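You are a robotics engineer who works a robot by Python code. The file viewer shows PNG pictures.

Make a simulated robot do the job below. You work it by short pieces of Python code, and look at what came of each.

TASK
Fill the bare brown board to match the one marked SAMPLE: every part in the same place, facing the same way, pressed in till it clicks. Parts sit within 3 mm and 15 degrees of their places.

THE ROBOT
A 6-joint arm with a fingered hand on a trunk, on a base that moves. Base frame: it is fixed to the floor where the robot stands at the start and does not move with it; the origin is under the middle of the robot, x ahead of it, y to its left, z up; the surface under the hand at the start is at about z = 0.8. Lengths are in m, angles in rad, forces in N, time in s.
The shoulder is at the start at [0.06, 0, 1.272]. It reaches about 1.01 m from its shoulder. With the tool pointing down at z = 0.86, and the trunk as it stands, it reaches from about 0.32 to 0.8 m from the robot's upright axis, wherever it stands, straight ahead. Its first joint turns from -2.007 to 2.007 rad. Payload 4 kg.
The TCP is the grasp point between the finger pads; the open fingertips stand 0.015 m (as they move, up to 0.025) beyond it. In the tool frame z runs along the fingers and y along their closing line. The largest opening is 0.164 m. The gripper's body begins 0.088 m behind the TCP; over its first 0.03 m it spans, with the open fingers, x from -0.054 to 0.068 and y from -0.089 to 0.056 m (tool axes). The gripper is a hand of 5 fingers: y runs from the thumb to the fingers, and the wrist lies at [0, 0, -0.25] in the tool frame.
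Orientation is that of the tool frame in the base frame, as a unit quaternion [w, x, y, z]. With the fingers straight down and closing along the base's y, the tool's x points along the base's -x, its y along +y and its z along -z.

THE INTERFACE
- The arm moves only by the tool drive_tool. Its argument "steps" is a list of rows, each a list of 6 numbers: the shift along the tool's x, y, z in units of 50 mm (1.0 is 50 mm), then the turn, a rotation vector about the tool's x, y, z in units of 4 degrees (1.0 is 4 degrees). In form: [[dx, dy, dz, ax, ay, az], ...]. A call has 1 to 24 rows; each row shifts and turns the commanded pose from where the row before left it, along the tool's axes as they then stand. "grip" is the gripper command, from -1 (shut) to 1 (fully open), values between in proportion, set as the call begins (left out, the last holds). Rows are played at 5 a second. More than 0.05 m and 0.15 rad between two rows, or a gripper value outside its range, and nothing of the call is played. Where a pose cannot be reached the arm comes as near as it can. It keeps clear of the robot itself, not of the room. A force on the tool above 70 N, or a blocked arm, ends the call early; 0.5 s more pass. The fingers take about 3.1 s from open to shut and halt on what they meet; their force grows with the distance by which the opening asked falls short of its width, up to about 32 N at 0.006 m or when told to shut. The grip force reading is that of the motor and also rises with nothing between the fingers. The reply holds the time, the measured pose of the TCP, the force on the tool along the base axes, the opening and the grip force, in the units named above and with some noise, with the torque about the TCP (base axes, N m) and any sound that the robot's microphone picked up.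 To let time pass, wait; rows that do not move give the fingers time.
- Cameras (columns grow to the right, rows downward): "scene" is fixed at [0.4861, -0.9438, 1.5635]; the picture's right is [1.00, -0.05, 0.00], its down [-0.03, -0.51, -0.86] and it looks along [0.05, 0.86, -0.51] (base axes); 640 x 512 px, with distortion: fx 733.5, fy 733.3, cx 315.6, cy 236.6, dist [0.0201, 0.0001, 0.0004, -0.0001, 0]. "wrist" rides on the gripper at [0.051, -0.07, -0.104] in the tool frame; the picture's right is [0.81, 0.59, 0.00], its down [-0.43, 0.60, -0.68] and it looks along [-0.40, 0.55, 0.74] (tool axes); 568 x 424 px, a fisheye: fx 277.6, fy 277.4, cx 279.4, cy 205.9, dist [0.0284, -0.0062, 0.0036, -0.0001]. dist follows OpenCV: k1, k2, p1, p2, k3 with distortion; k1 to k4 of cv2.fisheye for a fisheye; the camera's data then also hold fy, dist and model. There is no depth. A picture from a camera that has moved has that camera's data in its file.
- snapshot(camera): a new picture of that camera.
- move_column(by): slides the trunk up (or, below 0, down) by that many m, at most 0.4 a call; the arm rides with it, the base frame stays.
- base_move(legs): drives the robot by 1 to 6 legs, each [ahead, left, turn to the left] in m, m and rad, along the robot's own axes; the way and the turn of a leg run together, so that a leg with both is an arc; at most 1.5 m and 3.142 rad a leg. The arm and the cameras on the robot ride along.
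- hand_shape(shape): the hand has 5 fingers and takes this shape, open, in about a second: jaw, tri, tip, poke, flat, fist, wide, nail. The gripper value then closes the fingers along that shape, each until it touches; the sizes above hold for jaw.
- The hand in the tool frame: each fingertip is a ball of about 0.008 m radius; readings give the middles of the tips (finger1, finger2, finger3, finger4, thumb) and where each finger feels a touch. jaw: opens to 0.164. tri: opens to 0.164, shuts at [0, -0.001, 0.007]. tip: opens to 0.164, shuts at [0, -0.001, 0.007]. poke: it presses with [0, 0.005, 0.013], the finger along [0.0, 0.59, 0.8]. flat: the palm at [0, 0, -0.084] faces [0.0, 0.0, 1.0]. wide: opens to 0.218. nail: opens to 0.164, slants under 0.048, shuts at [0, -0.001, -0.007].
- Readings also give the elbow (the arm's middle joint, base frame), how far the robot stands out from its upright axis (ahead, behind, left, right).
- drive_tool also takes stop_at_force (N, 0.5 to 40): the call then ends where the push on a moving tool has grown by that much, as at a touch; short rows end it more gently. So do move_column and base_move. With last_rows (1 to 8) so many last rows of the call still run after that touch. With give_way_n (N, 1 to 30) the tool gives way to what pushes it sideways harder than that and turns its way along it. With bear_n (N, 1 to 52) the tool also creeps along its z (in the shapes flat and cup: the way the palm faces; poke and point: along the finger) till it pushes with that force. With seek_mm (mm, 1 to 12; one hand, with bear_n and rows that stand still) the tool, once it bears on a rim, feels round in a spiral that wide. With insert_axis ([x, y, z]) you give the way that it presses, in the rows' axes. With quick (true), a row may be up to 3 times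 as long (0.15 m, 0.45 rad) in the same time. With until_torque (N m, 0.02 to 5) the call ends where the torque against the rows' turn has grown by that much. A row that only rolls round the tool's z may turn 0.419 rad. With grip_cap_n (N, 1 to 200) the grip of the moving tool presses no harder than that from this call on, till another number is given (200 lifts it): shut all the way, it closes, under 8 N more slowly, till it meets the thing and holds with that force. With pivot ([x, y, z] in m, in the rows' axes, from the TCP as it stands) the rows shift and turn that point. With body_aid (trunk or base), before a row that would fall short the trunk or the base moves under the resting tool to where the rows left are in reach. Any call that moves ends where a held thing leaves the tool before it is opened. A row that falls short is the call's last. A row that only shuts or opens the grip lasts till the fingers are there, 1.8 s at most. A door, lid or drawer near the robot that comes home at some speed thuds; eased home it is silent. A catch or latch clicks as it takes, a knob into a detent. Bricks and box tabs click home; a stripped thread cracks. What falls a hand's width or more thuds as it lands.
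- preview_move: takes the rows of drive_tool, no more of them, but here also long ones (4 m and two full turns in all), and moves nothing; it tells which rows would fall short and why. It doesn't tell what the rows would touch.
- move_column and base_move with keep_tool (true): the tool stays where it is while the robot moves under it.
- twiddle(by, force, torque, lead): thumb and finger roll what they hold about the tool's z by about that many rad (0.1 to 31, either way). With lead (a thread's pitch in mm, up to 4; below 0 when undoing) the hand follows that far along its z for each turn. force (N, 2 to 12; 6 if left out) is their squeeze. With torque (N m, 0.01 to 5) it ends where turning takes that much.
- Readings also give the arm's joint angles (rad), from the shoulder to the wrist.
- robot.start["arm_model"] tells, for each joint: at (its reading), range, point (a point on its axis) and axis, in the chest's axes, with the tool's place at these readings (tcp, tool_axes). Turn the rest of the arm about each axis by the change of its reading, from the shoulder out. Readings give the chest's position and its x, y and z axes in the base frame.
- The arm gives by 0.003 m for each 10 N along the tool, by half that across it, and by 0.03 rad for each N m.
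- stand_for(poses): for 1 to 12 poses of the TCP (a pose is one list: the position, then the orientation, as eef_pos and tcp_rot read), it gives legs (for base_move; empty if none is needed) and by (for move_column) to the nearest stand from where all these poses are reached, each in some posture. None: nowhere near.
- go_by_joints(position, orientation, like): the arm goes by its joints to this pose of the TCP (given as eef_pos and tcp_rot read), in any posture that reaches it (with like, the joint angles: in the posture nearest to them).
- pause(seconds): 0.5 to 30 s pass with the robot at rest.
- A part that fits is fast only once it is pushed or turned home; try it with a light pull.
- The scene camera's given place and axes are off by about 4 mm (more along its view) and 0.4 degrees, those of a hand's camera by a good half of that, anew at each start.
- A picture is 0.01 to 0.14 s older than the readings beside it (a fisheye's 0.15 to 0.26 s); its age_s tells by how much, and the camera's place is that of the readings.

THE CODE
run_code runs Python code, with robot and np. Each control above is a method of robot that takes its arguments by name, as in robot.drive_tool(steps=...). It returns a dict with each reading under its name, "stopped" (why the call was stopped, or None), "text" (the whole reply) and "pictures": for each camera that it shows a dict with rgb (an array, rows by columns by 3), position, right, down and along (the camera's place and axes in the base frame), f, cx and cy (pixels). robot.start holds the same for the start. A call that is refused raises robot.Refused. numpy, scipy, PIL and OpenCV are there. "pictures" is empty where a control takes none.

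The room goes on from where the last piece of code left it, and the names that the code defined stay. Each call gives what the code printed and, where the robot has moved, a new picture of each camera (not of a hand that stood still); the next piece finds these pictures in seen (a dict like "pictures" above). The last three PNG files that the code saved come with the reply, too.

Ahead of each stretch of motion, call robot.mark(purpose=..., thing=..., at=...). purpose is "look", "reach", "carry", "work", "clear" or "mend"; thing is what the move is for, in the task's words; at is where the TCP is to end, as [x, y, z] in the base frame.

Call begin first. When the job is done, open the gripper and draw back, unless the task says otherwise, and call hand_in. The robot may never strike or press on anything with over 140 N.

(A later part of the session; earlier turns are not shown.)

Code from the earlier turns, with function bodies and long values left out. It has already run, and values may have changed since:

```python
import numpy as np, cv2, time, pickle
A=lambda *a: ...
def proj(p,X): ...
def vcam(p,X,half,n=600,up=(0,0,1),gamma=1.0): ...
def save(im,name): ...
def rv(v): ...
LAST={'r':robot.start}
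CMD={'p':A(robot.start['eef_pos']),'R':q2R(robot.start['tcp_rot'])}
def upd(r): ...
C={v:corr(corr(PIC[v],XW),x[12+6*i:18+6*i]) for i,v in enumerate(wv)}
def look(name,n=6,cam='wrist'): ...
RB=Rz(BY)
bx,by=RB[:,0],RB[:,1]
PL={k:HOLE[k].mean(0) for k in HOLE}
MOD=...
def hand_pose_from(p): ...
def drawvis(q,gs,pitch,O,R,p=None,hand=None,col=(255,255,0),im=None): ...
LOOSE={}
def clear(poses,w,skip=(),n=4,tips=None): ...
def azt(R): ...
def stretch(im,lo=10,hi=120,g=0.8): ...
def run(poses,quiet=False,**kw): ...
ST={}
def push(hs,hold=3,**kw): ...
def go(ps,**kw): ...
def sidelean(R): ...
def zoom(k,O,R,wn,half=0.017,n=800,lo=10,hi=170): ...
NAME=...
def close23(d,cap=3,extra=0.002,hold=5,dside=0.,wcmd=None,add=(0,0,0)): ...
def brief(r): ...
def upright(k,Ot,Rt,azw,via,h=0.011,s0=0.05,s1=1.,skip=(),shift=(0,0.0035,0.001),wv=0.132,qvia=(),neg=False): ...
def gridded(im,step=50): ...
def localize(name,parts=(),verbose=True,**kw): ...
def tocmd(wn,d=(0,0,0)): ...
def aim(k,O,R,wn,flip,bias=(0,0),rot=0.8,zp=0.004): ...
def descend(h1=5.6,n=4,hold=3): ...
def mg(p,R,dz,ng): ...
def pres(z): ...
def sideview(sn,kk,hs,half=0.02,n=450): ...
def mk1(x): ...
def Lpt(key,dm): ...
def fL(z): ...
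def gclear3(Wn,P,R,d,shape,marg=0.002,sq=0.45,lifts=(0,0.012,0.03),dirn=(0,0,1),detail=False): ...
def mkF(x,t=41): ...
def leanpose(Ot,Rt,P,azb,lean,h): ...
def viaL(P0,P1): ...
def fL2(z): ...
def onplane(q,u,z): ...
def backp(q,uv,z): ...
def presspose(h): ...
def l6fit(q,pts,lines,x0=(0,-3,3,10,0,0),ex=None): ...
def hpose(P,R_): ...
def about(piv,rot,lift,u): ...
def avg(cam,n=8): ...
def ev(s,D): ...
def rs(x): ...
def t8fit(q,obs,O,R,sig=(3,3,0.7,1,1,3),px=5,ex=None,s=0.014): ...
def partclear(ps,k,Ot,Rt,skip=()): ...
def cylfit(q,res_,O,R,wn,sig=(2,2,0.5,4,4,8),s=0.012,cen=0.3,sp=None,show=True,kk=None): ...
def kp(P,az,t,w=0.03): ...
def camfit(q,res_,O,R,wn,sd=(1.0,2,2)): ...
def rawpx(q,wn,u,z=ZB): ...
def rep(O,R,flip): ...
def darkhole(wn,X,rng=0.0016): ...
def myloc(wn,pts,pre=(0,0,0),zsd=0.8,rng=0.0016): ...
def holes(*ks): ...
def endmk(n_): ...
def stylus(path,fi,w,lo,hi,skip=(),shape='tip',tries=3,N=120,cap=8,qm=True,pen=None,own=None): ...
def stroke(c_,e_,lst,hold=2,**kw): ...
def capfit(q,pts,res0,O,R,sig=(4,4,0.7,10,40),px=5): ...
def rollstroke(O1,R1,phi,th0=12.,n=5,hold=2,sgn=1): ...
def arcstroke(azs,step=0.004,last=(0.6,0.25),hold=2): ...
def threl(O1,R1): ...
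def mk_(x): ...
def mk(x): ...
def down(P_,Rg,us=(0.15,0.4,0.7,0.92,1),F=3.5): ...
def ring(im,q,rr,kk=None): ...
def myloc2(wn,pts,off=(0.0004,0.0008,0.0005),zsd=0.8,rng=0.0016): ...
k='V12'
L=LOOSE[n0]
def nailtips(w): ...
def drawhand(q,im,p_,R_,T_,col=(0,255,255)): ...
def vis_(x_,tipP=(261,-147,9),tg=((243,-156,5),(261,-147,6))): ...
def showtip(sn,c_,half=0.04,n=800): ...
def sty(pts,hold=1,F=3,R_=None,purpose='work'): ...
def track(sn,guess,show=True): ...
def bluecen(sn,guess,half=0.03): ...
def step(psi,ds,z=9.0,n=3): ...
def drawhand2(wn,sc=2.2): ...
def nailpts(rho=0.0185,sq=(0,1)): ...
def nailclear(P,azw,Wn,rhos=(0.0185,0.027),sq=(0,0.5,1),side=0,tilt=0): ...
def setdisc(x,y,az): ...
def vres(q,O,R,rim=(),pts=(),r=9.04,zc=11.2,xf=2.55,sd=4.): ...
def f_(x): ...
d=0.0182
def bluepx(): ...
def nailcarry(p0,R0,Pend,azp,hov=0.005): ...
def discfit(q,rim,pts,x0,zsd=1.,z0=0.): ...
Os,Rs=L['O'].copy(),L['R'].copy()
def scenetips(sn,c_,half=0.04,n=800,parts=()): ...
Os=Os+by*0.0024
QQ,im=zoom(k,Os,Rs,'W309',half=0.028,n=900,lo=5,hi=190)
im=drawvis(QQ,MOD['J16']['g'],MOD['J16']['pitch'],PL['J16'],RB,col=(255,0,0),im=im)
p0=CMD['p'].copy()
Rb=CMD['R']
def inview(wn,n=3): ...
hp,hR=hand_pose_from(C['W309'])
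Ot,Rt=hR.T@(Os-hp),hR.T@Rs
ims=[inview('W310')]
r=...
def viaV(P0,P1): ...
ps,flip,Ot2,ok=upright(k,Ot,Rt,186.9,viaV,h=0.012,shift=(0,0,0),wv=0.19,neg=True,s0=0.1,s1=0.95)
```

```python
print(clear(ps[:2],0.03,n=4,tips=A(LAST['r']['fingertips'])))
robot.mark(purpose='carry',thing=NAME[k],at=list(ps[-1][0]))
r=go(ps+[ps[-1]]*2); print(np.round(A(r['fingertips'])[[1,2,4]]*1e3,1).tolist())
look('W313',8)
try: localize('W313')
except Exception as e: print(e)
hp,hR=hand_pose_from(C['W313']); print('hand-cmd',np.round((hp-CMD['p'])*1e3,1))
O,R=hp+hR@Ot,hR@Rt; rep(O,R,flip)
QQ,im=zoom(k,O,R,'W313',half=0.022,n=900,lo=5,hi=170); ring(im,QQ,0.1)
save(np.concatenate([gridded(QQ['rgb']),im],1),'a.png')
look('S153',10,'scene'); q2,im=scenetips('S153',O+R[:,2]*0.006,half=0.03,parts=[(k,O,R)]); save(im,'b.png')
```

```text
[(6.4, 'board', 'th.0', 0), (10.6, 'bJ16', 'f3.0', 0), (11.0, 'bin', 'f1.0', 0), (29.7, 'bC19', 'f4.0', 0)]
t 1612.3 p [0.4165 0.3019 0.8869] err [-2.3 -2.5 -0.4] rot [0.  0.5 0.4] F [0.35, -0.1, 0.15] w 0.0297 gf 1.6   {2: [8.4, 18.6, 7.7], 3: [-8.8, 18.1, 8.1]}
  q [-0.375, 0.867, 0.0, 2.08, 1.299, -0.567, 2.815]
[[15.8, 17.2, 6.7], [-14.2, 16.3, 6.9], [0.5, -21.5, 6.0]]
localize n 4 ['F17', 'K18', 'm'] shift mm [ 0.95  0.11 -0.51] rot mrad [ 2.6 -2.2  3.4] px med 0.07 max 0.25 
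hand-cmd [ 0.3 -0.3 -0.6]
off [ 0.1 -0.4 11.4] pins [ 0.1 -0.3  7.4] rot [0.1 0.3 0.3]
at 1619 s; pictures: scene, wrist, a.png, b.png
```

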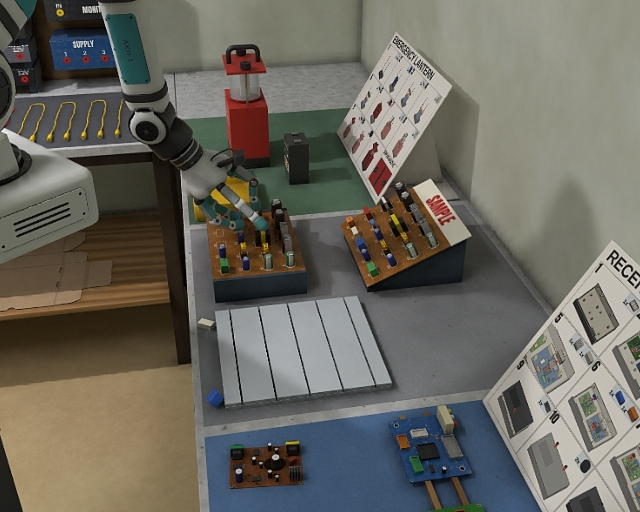

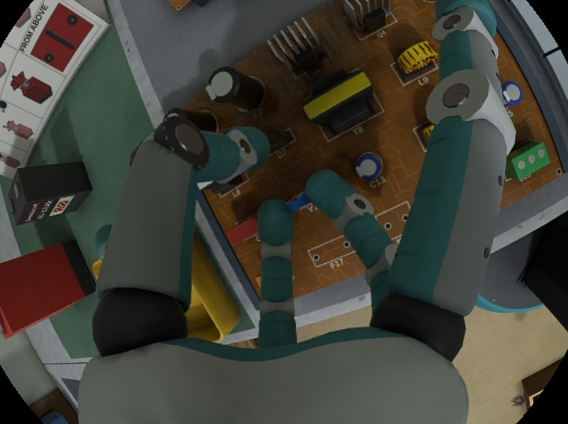

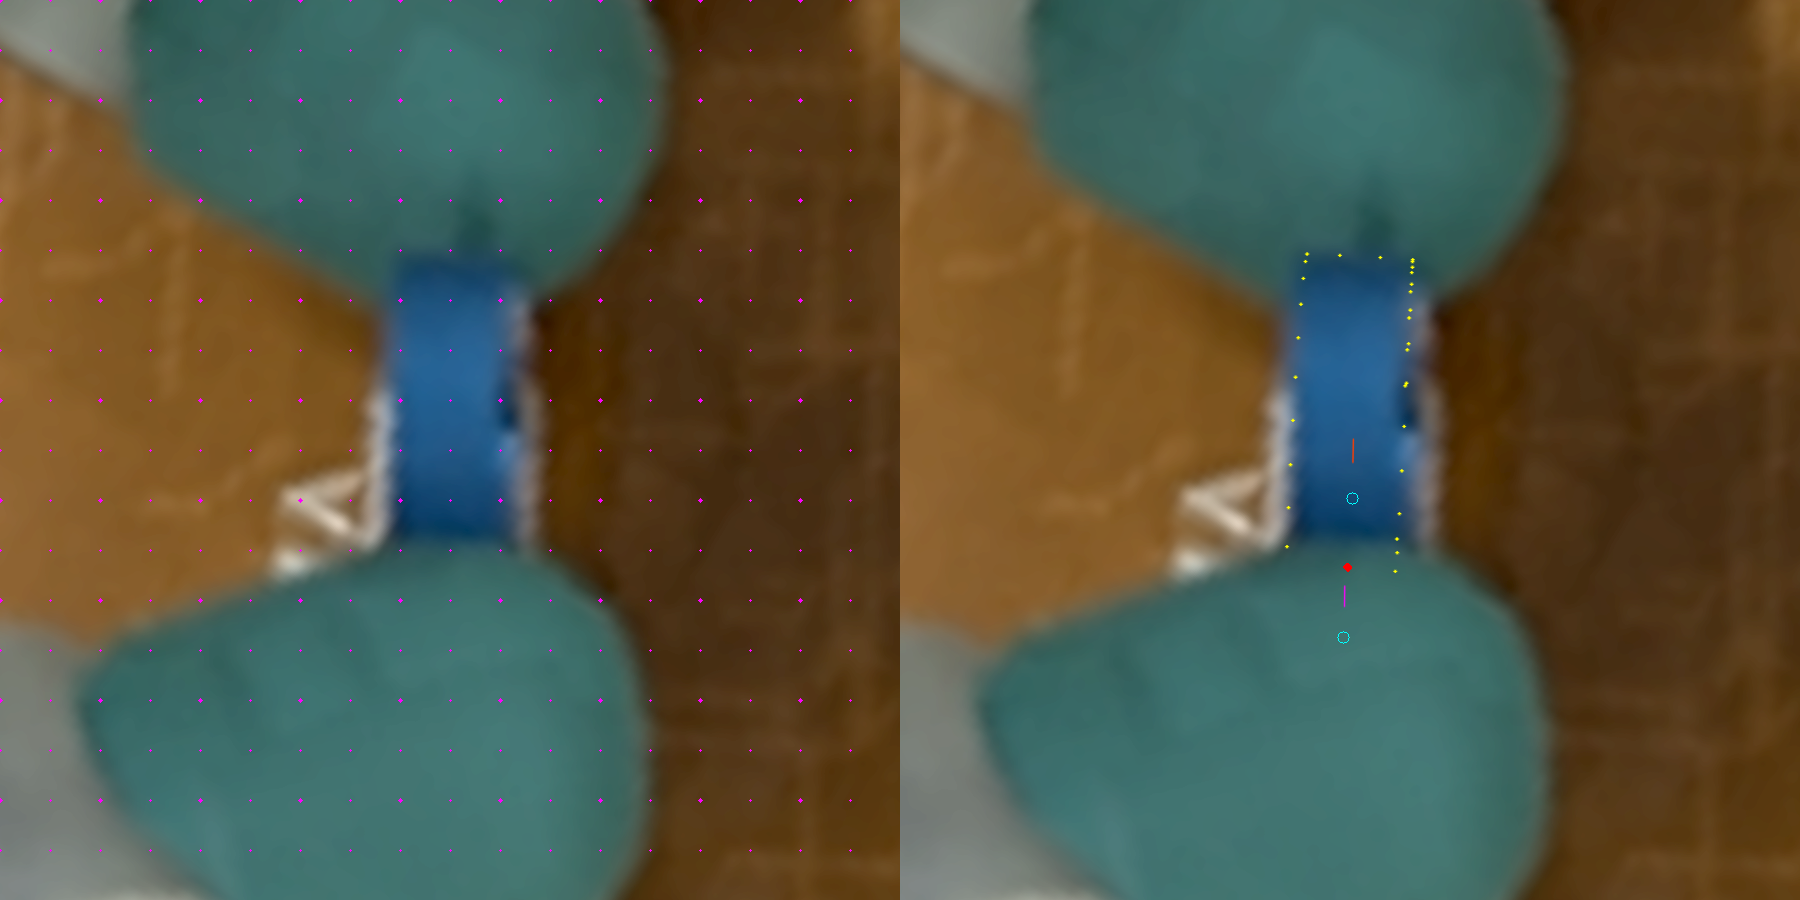

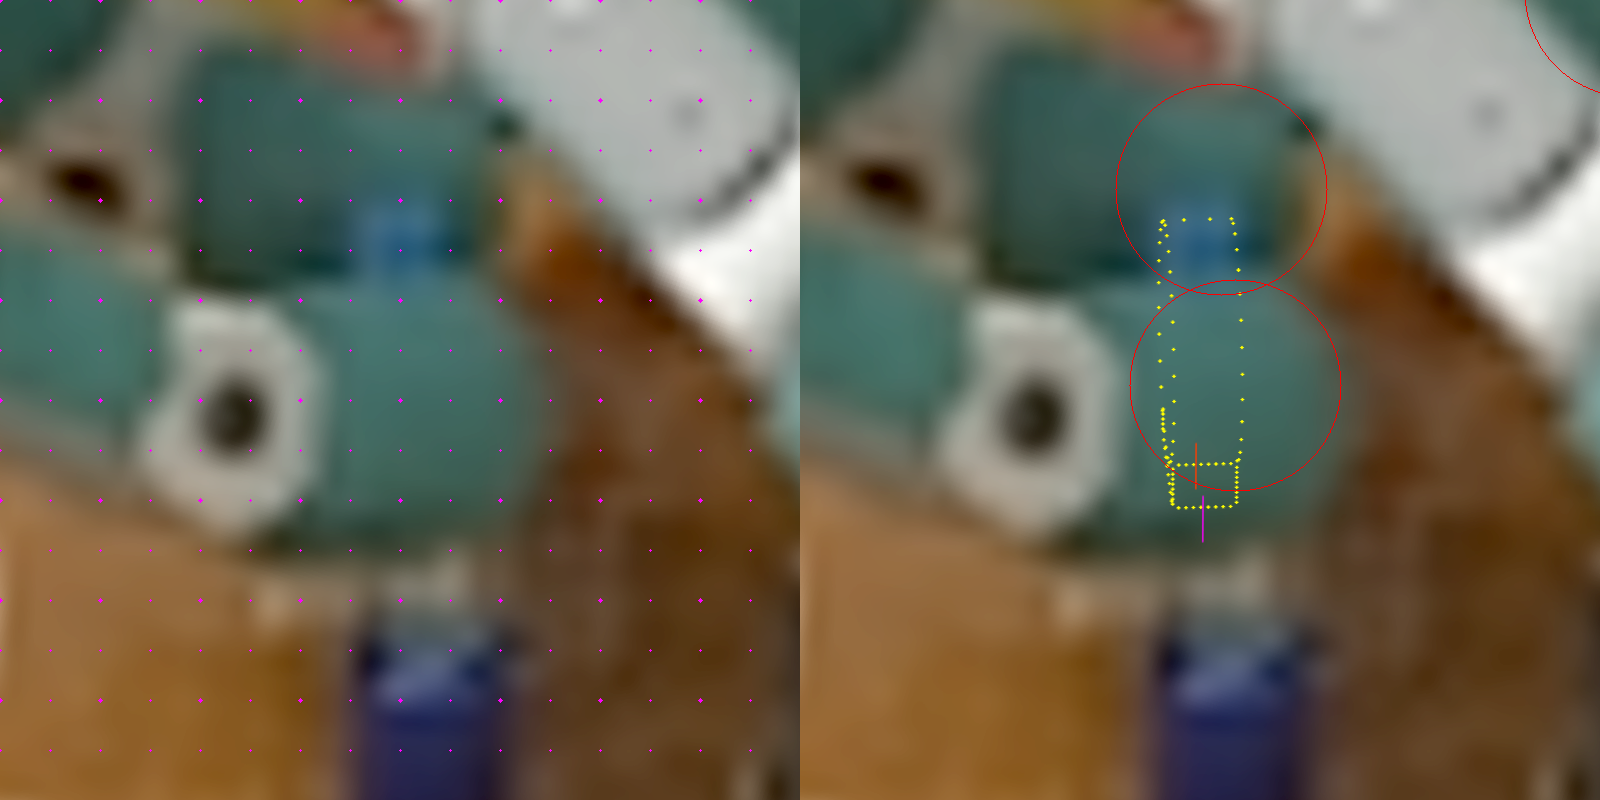

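```python
def handview(wn,Ot_,Rt_,half=0.016,n=800,up=None):
    p=C[wn]; hp,hR=hand_pose_from(p); O_,R_=hp+hR@Ot_,hR@Rt_; q=vcam(p,O_+R_[:,2]*0.0111,half,n,up=tuple(R_[:,2])); f=q['rgb'].astype(float)
    e=np.clip((f[...,2]-0.5*f[...,1]-0.5*f[...,0])/(f.sum(2)+20)*700,0,255).astype(np.uint8); q['rgb']=stretch(q['rgb'],5,150,0.75)
    im=drawvis(q,MOD[k]['g'],MOD[k]['pitch'],O_,R_); q2_=dict(q); q2_['rgb']=np.dstack([e]*3); return q,im,drawvis(q2_,MOD[k]['g'],MOD[k]['pitch'],O_,R_,col=(255,0,0))
a=handview('W312',Ot,Rt); b=handview('W313',Ot,Rt)
save(np.concatenate([np.concatenate([a[1],b[1]],1),np.concatenate([a[2],b[2]],1)],0),'a.png')
```

```text
at 1619 s; pictures: a.png
```

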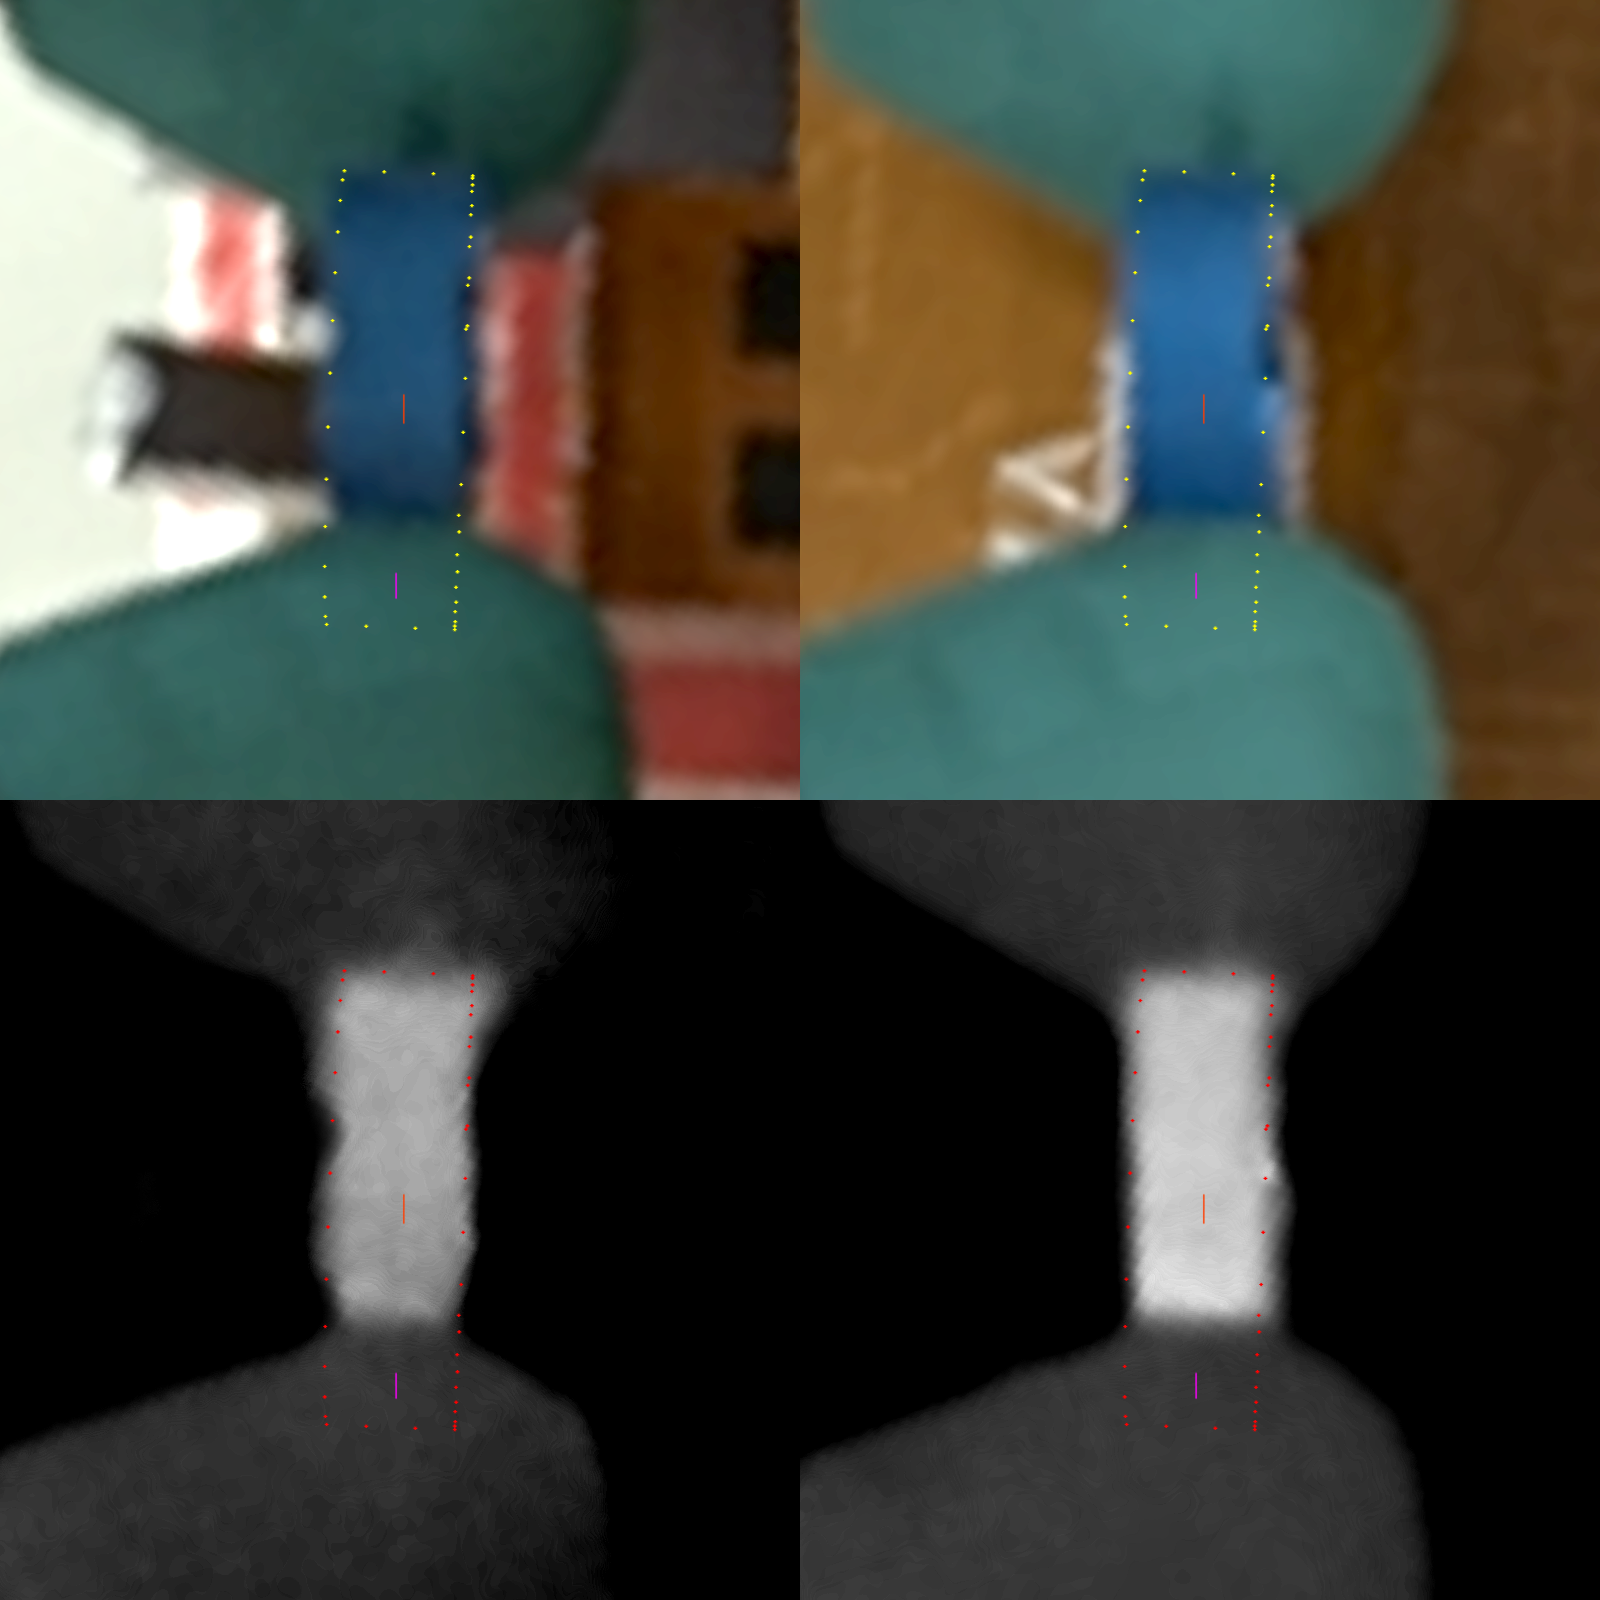

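```python
hp,hR=hand_pose_from(C['W313']); O,R=hp+hR@Ot,hR@Rt; c_=O+R[:,2]*0.0111+bx*0.00025
R=rv(RB@np.radians(A(3.0,-1.8,3.3)))@R; O=c_-R[:,2]*0.0111; rep(O,R,flip)
Ot,Rt=hR.T@(O-hp),hR.T@R
print(aim(k,O,R,'W313',flip,rot=0.9)); p0,R_=ST['zero']; print(np.round(azt(R_),1),round(sidelean(R_),1),mg(p0,R_,0,True),clear([(p0-A(0,0,0.001),R_)],0.03,n=4,tips=A(LAST['r']['fingertips'])))
r=descend(6.0)
look('W314',6)
hp,hR=myloc2('W314',holes('F17','K18'),off=(0.0003,-0.0003,-0.0006),zsd=1,rng=0.002)
O,R=hp+hR@Ot,hR@Rt; rep(O,R,flip)
QQ,im=zoom(k,O,R,'W314',half=0.018,n=900,lo=5,hi=150); ring(im,QQ,0.1)
save(np.concatenate([gridded(QQ['rgb']),im],1),'a.png')
```

```text
off [ 0.7  0.2 11.5] pins [0.8 0.5 7.5] rot [ 3.1 -1.5  3.6]
11.467483213787766
[-176.2   36. ] 3.4 0.35(q6) [(1.7, 'bC11', 'f3.1', 0), (3.3, 'bJ16', 'f3.1', 0), (6.0, 'board', 'f3.n', 0), (9.7, 'bC13', 'f2.0', 0)]
t 1621.2 p [0.4162 0.3022 0.8827] err [-2.6 -2.8  1.1] rot [0.1 0.4 0.4] F [-0.05, 0.09, -0.07] w 0.0297 gf 1.7   {2: [8.6, 18.6, 8.0], 3: [-8.9, 18.0, 8.3]}
   hole contrast 0.84 off 0.5;   hole contrast 0.95 off 0.4;   hole contrast 0.87 off 0.2;   hole contrast 0.87 off 0.2;
camera shift [0.02 0.23 0.6 ] res [-0.31  0.2   0.06  0.05  0.06 -0.09  0.18 -0.13]
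hand-cmd [ 0.3 -0.1  0. ]
off [0.1 0.2 6.6] pins [0.1 0.2 2.6] rot [ 0.3 -0.2  0.4]
at 1623 s; pictures: scene, wrist, a.png
```

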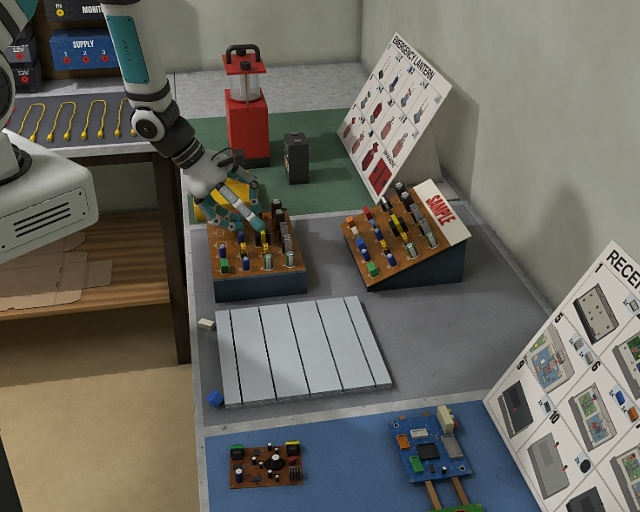

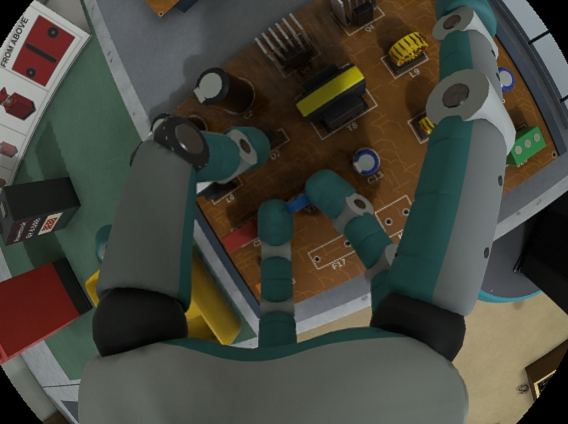

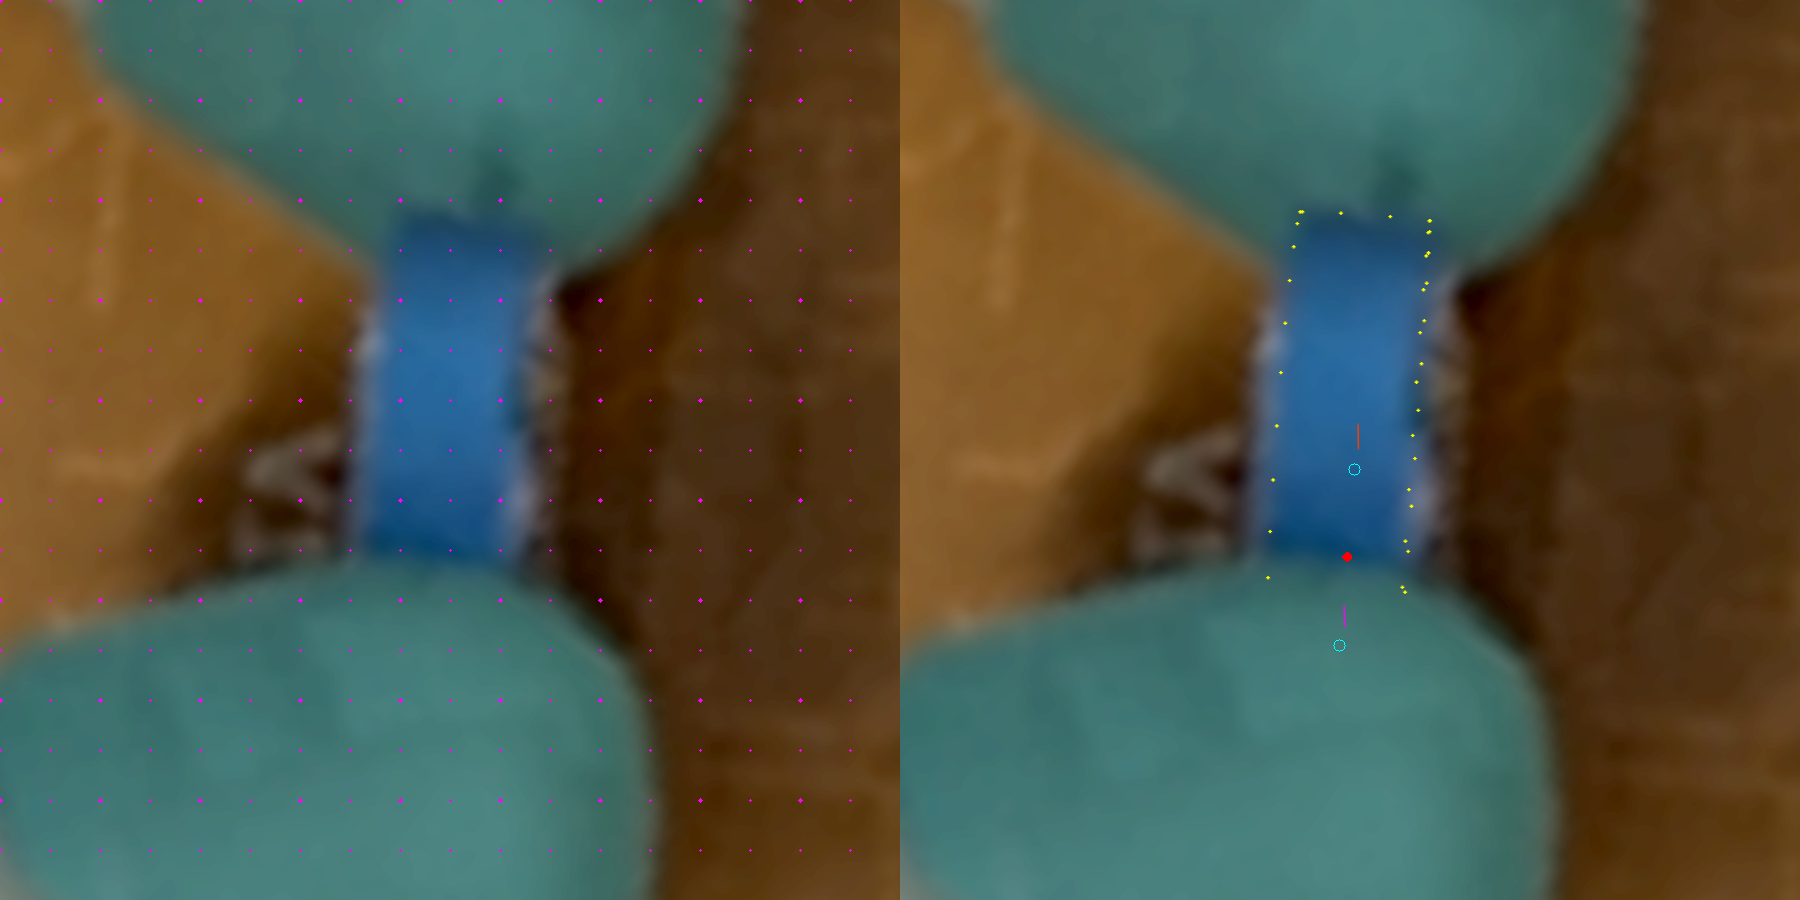

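```python
ST['zero']=(ST['zero'][0]+A(0,0,-0.0005),ST['zero'][1])
robot.mark(purpose='work',thing=NAME[k],at=list(ST['zero'][0]))
r=push([5.4,4.2,3.2,2.3],hold=4); print(r['mean force'],r.get('heard'))
if r['mean force'][2]<0.45:
    r=push([1.6,1.0],hold=4); print(r['mean force'],r.get('heard'))
look('W315',4)
hp,hR=myloc2('W315',holes('F17','K18'),off=(0.0003,-0.0001,0),zsd=1,rng=0.002)
O,R=hp+hR@Ot,hR@Rt; rep(O,R,flip)
QQ,im=zoom(k,O,R,'W315',half=0.018,n=900,lo=5,hi=150); ring(im,QQ,0.1)
save(np.concatenate([gridded(QQ['rgb']),im],1),'a.png')
```

```text
t 1625.1 p [0.4173 0.3035 0.8773] err [-1.5 -1.5 -0.1] rot [0.1 0.4 0.4] F [-0.03, 0.12, 0.84] w 0.0297 gf 2.2   {2: [8.4, 17.7, 7.4], 3: [-8.8, 18.1, 8.4]}
[-0.03, 0.12, 0.84] None
   hole contrast 0.89 off 0.3;   hole contrast 0.94 off 0.2;   hole contrast 0.81 off 0.3;   hole contrast 0.86 off 0.4;
camera shift [ 0.35 -0.05  0.12] res [-0.04  0.1   0.09  0.22 -0.16 -0.14  0.1  -0.15]
hand-cmd [ 0.6 -0.1  0.1]
off [0.4 0.1 2.5] pins [ 0.4  0.1 -1.5] rot [ 0.2 -0.2  0.4]
at 1626 s; pictures: scene, wrist, a.png
```

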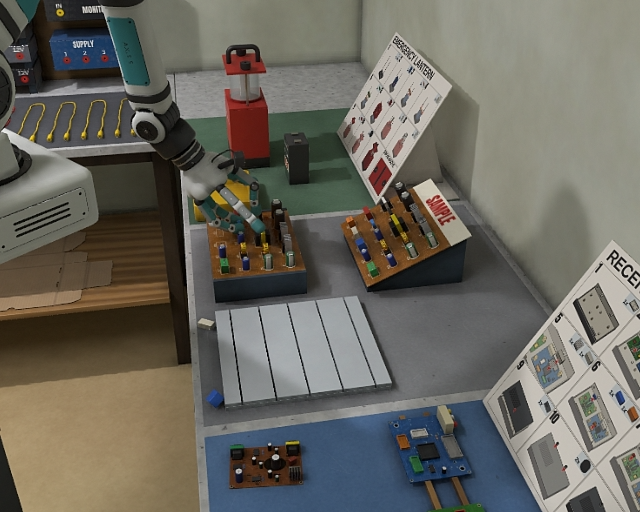

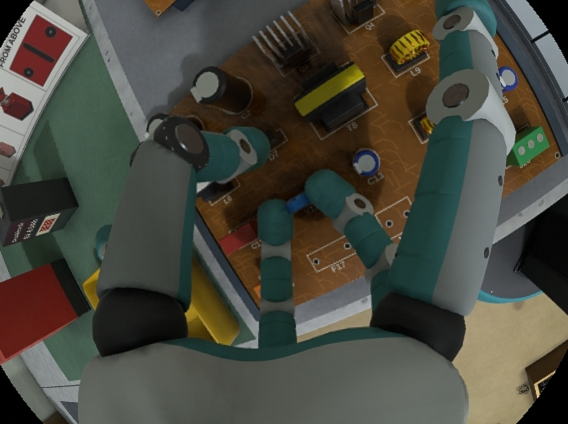

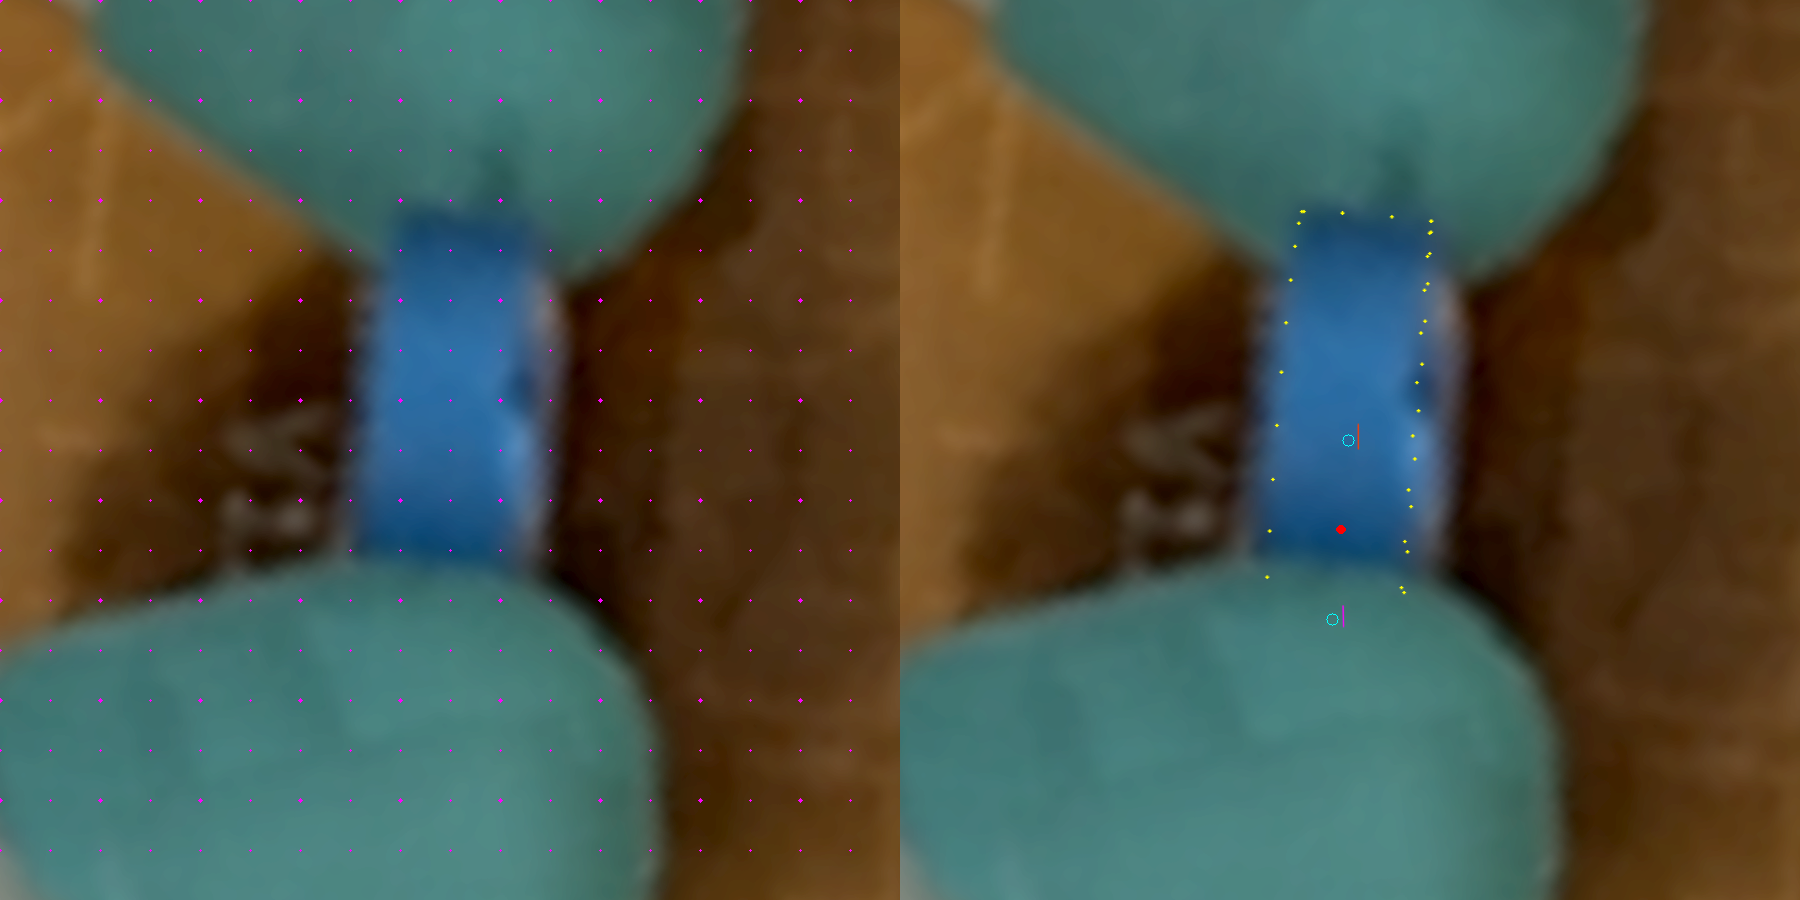

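```python
z0,R_=ST['zero']; OFF=A(-0.35,0.,0)
def at_(dx,dy,h): return (z0+RB@A(dx,dy,0)/1e3+A(0,0,h/1e3),R_)
def feel_(pts,hold=3):
    ps=[at_(*x_) for x_ in pts]; r=run(ps+[ps[-1]]*hold,quiet=True); F=RB.T@A(r['mean force']); print(pts[-1],'F',np.round(F,2),r.get('heard'),'w',r['width']); return F
robot.mark(purpose='mend',thing=NAME[k],at=list(z0))
F=feel_([(0,0,3.6),(-0.35,0.3,4.0),(-0.35,0.5,3.2),(-0.35,0.6,2.4)],4)
for dy in (1.2,1.8,2.4,3.0):
    if F[2]<0.3: break
    F=feel_([(-0.35,dy,2.4)],4)
```

```text
(-0.35, 0.6, 2.4) F [0.2  0.01 0.04] None w 0.0297
at 1629 s; pictures: scene, wrist
```

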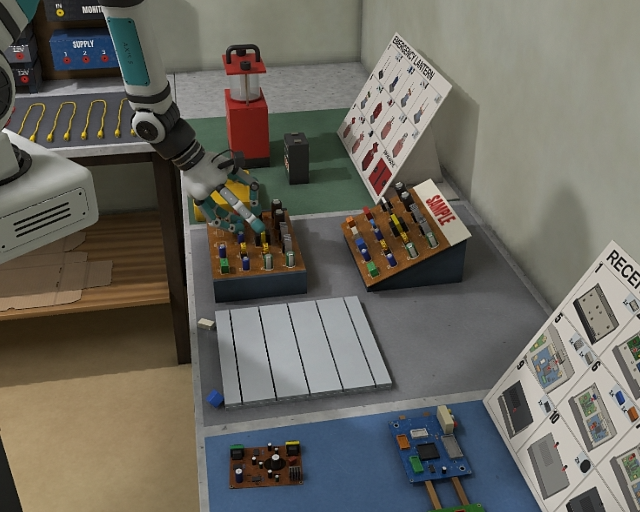

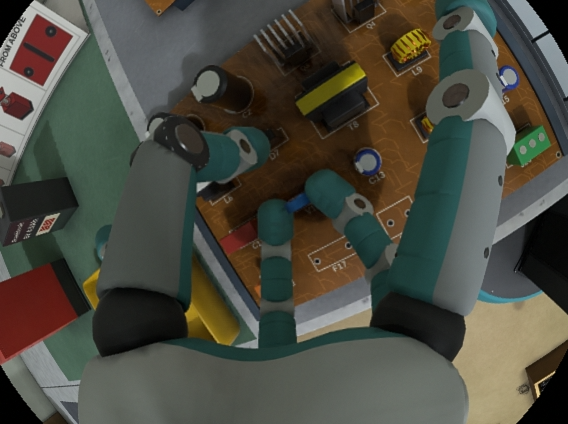

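```python
robot.mark(purpose='work',thing=NAME[k],at=list(z0))
F=feel_([(-0.35,0.7,1.6),(-0.35,0.8,0.8)],4)
look('W316',4)
hp,hR=myloc2('W316',holes('F17','K18'),off=(0.0005,-0.0001,0),zsd=1,rng=0.002)
O,R=hp+hR@Ot,hR@Rt; rep(O,R,flip)
QQ,im=zoom(k,O,R,'W316',half=0.018,n=900,lo=5,hi=150); ring(im,QQ,0.1)
save(np.concatenate([gridded(QQ['rgb']),im],1),'a.png')
```

```text
(-0.35, 0.8, 0.8) F [-0.45 -0.76  0.66] None w 0.0297
   hole contrast 0.88 off 0.6;   hole contrast 0.90 off 0.6;   hole contrast 0.69 off 0.5;   hole contrast 0.83 off 0.7;
camera shift [ 0.47  0.37 -0.14] res [-0.13  0.15  0.16 -0.04  0.01 -0.02 -0.03 -0.09]
hand-cmd [ 1.   0.3 -0.1]
off [0.4 1.2 0.8] pins [ 0.4  1.3 -3.2] rot [ 0.2 -0.1  0.4]
at 1632 s; pictures: scene, wrist, a.png
```

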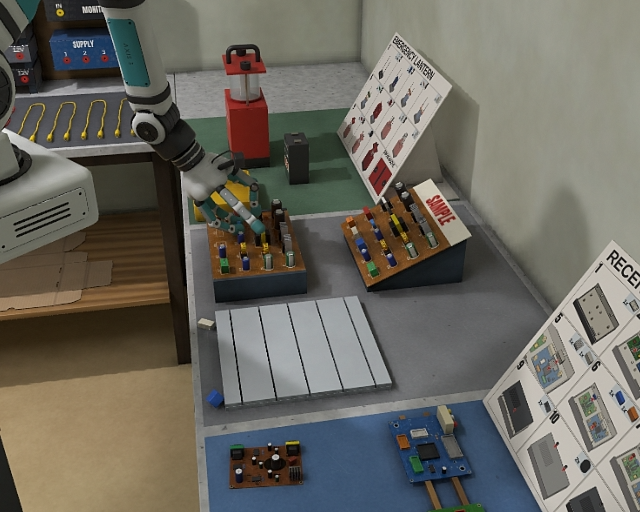

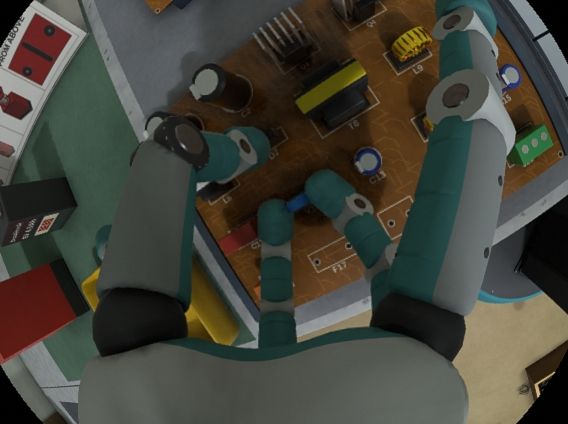

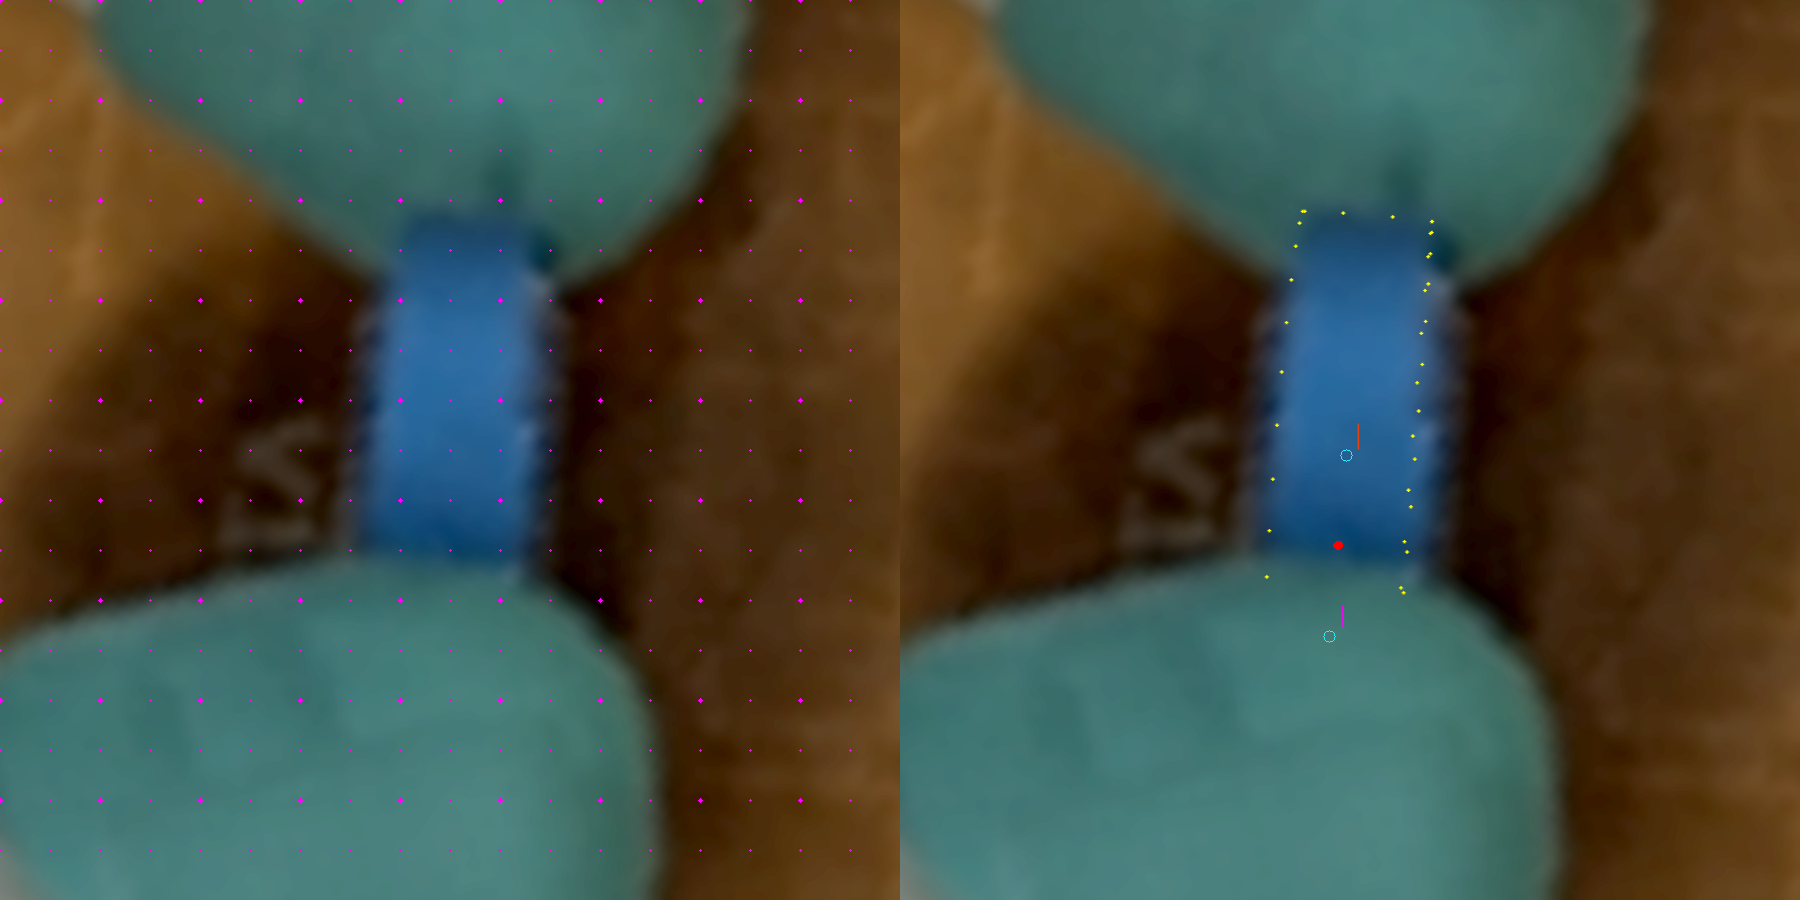

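```python
print(LAST['r']['touch'])
F=feel_([(-0.6,0.4,0.6),(-0.75,0.2,0.0),(-0.75,0.2,-0.7)],4); print(LAST['r']['touch'])
look('W317',4)
hp,hR=myloc2('W317',holes('F17','K18'),off=(0.0008,0.0002,0),zsd=1,rng=0.002)
O,R=hp+hR@Ot,hR@Rt; rep(O,R,flip)
QQ,im=zoom(k,PL[k],RB,'W317',half=0.018,n=900,lo=5,hi=150); ring(im,QQ,0.1)
save(np.concatenate([gridded(QQ['rgb']),im],1),'a.png')
```

```text
[None, [0.0087, 0.0181, 0.0077], [-0.0081, 0.0182, 0.0078], None, None]
(-0.75, 0.2, -0.7) F [-0.56  0.04  0.73] None w 0.0297
[None, [0.0095, 0.018, 0.0081], [-0.0088, 0.0175, 0.0079], None, None]
   hole contrast 0.88 off 0.4;   hole contrast 0.94 off 0.5;   hole contrast 0.81 off 0.5;   hole contrast 0.87 off 0.6;
camera shift [-0.09 -0.46  0.09] res [-0.1   0.07  0.11  0.15 -0.13 -0.08  0.12 -0.12]
hand-cmd [ 0.7 -0.3  0.1]
off [-0.3  0.2 -0.5] pins [-0.3  0.2 -4.5] rot [ 0.3 -0.2  0.4]
at 1636 s; pictures: scene, wrist, a.png
```

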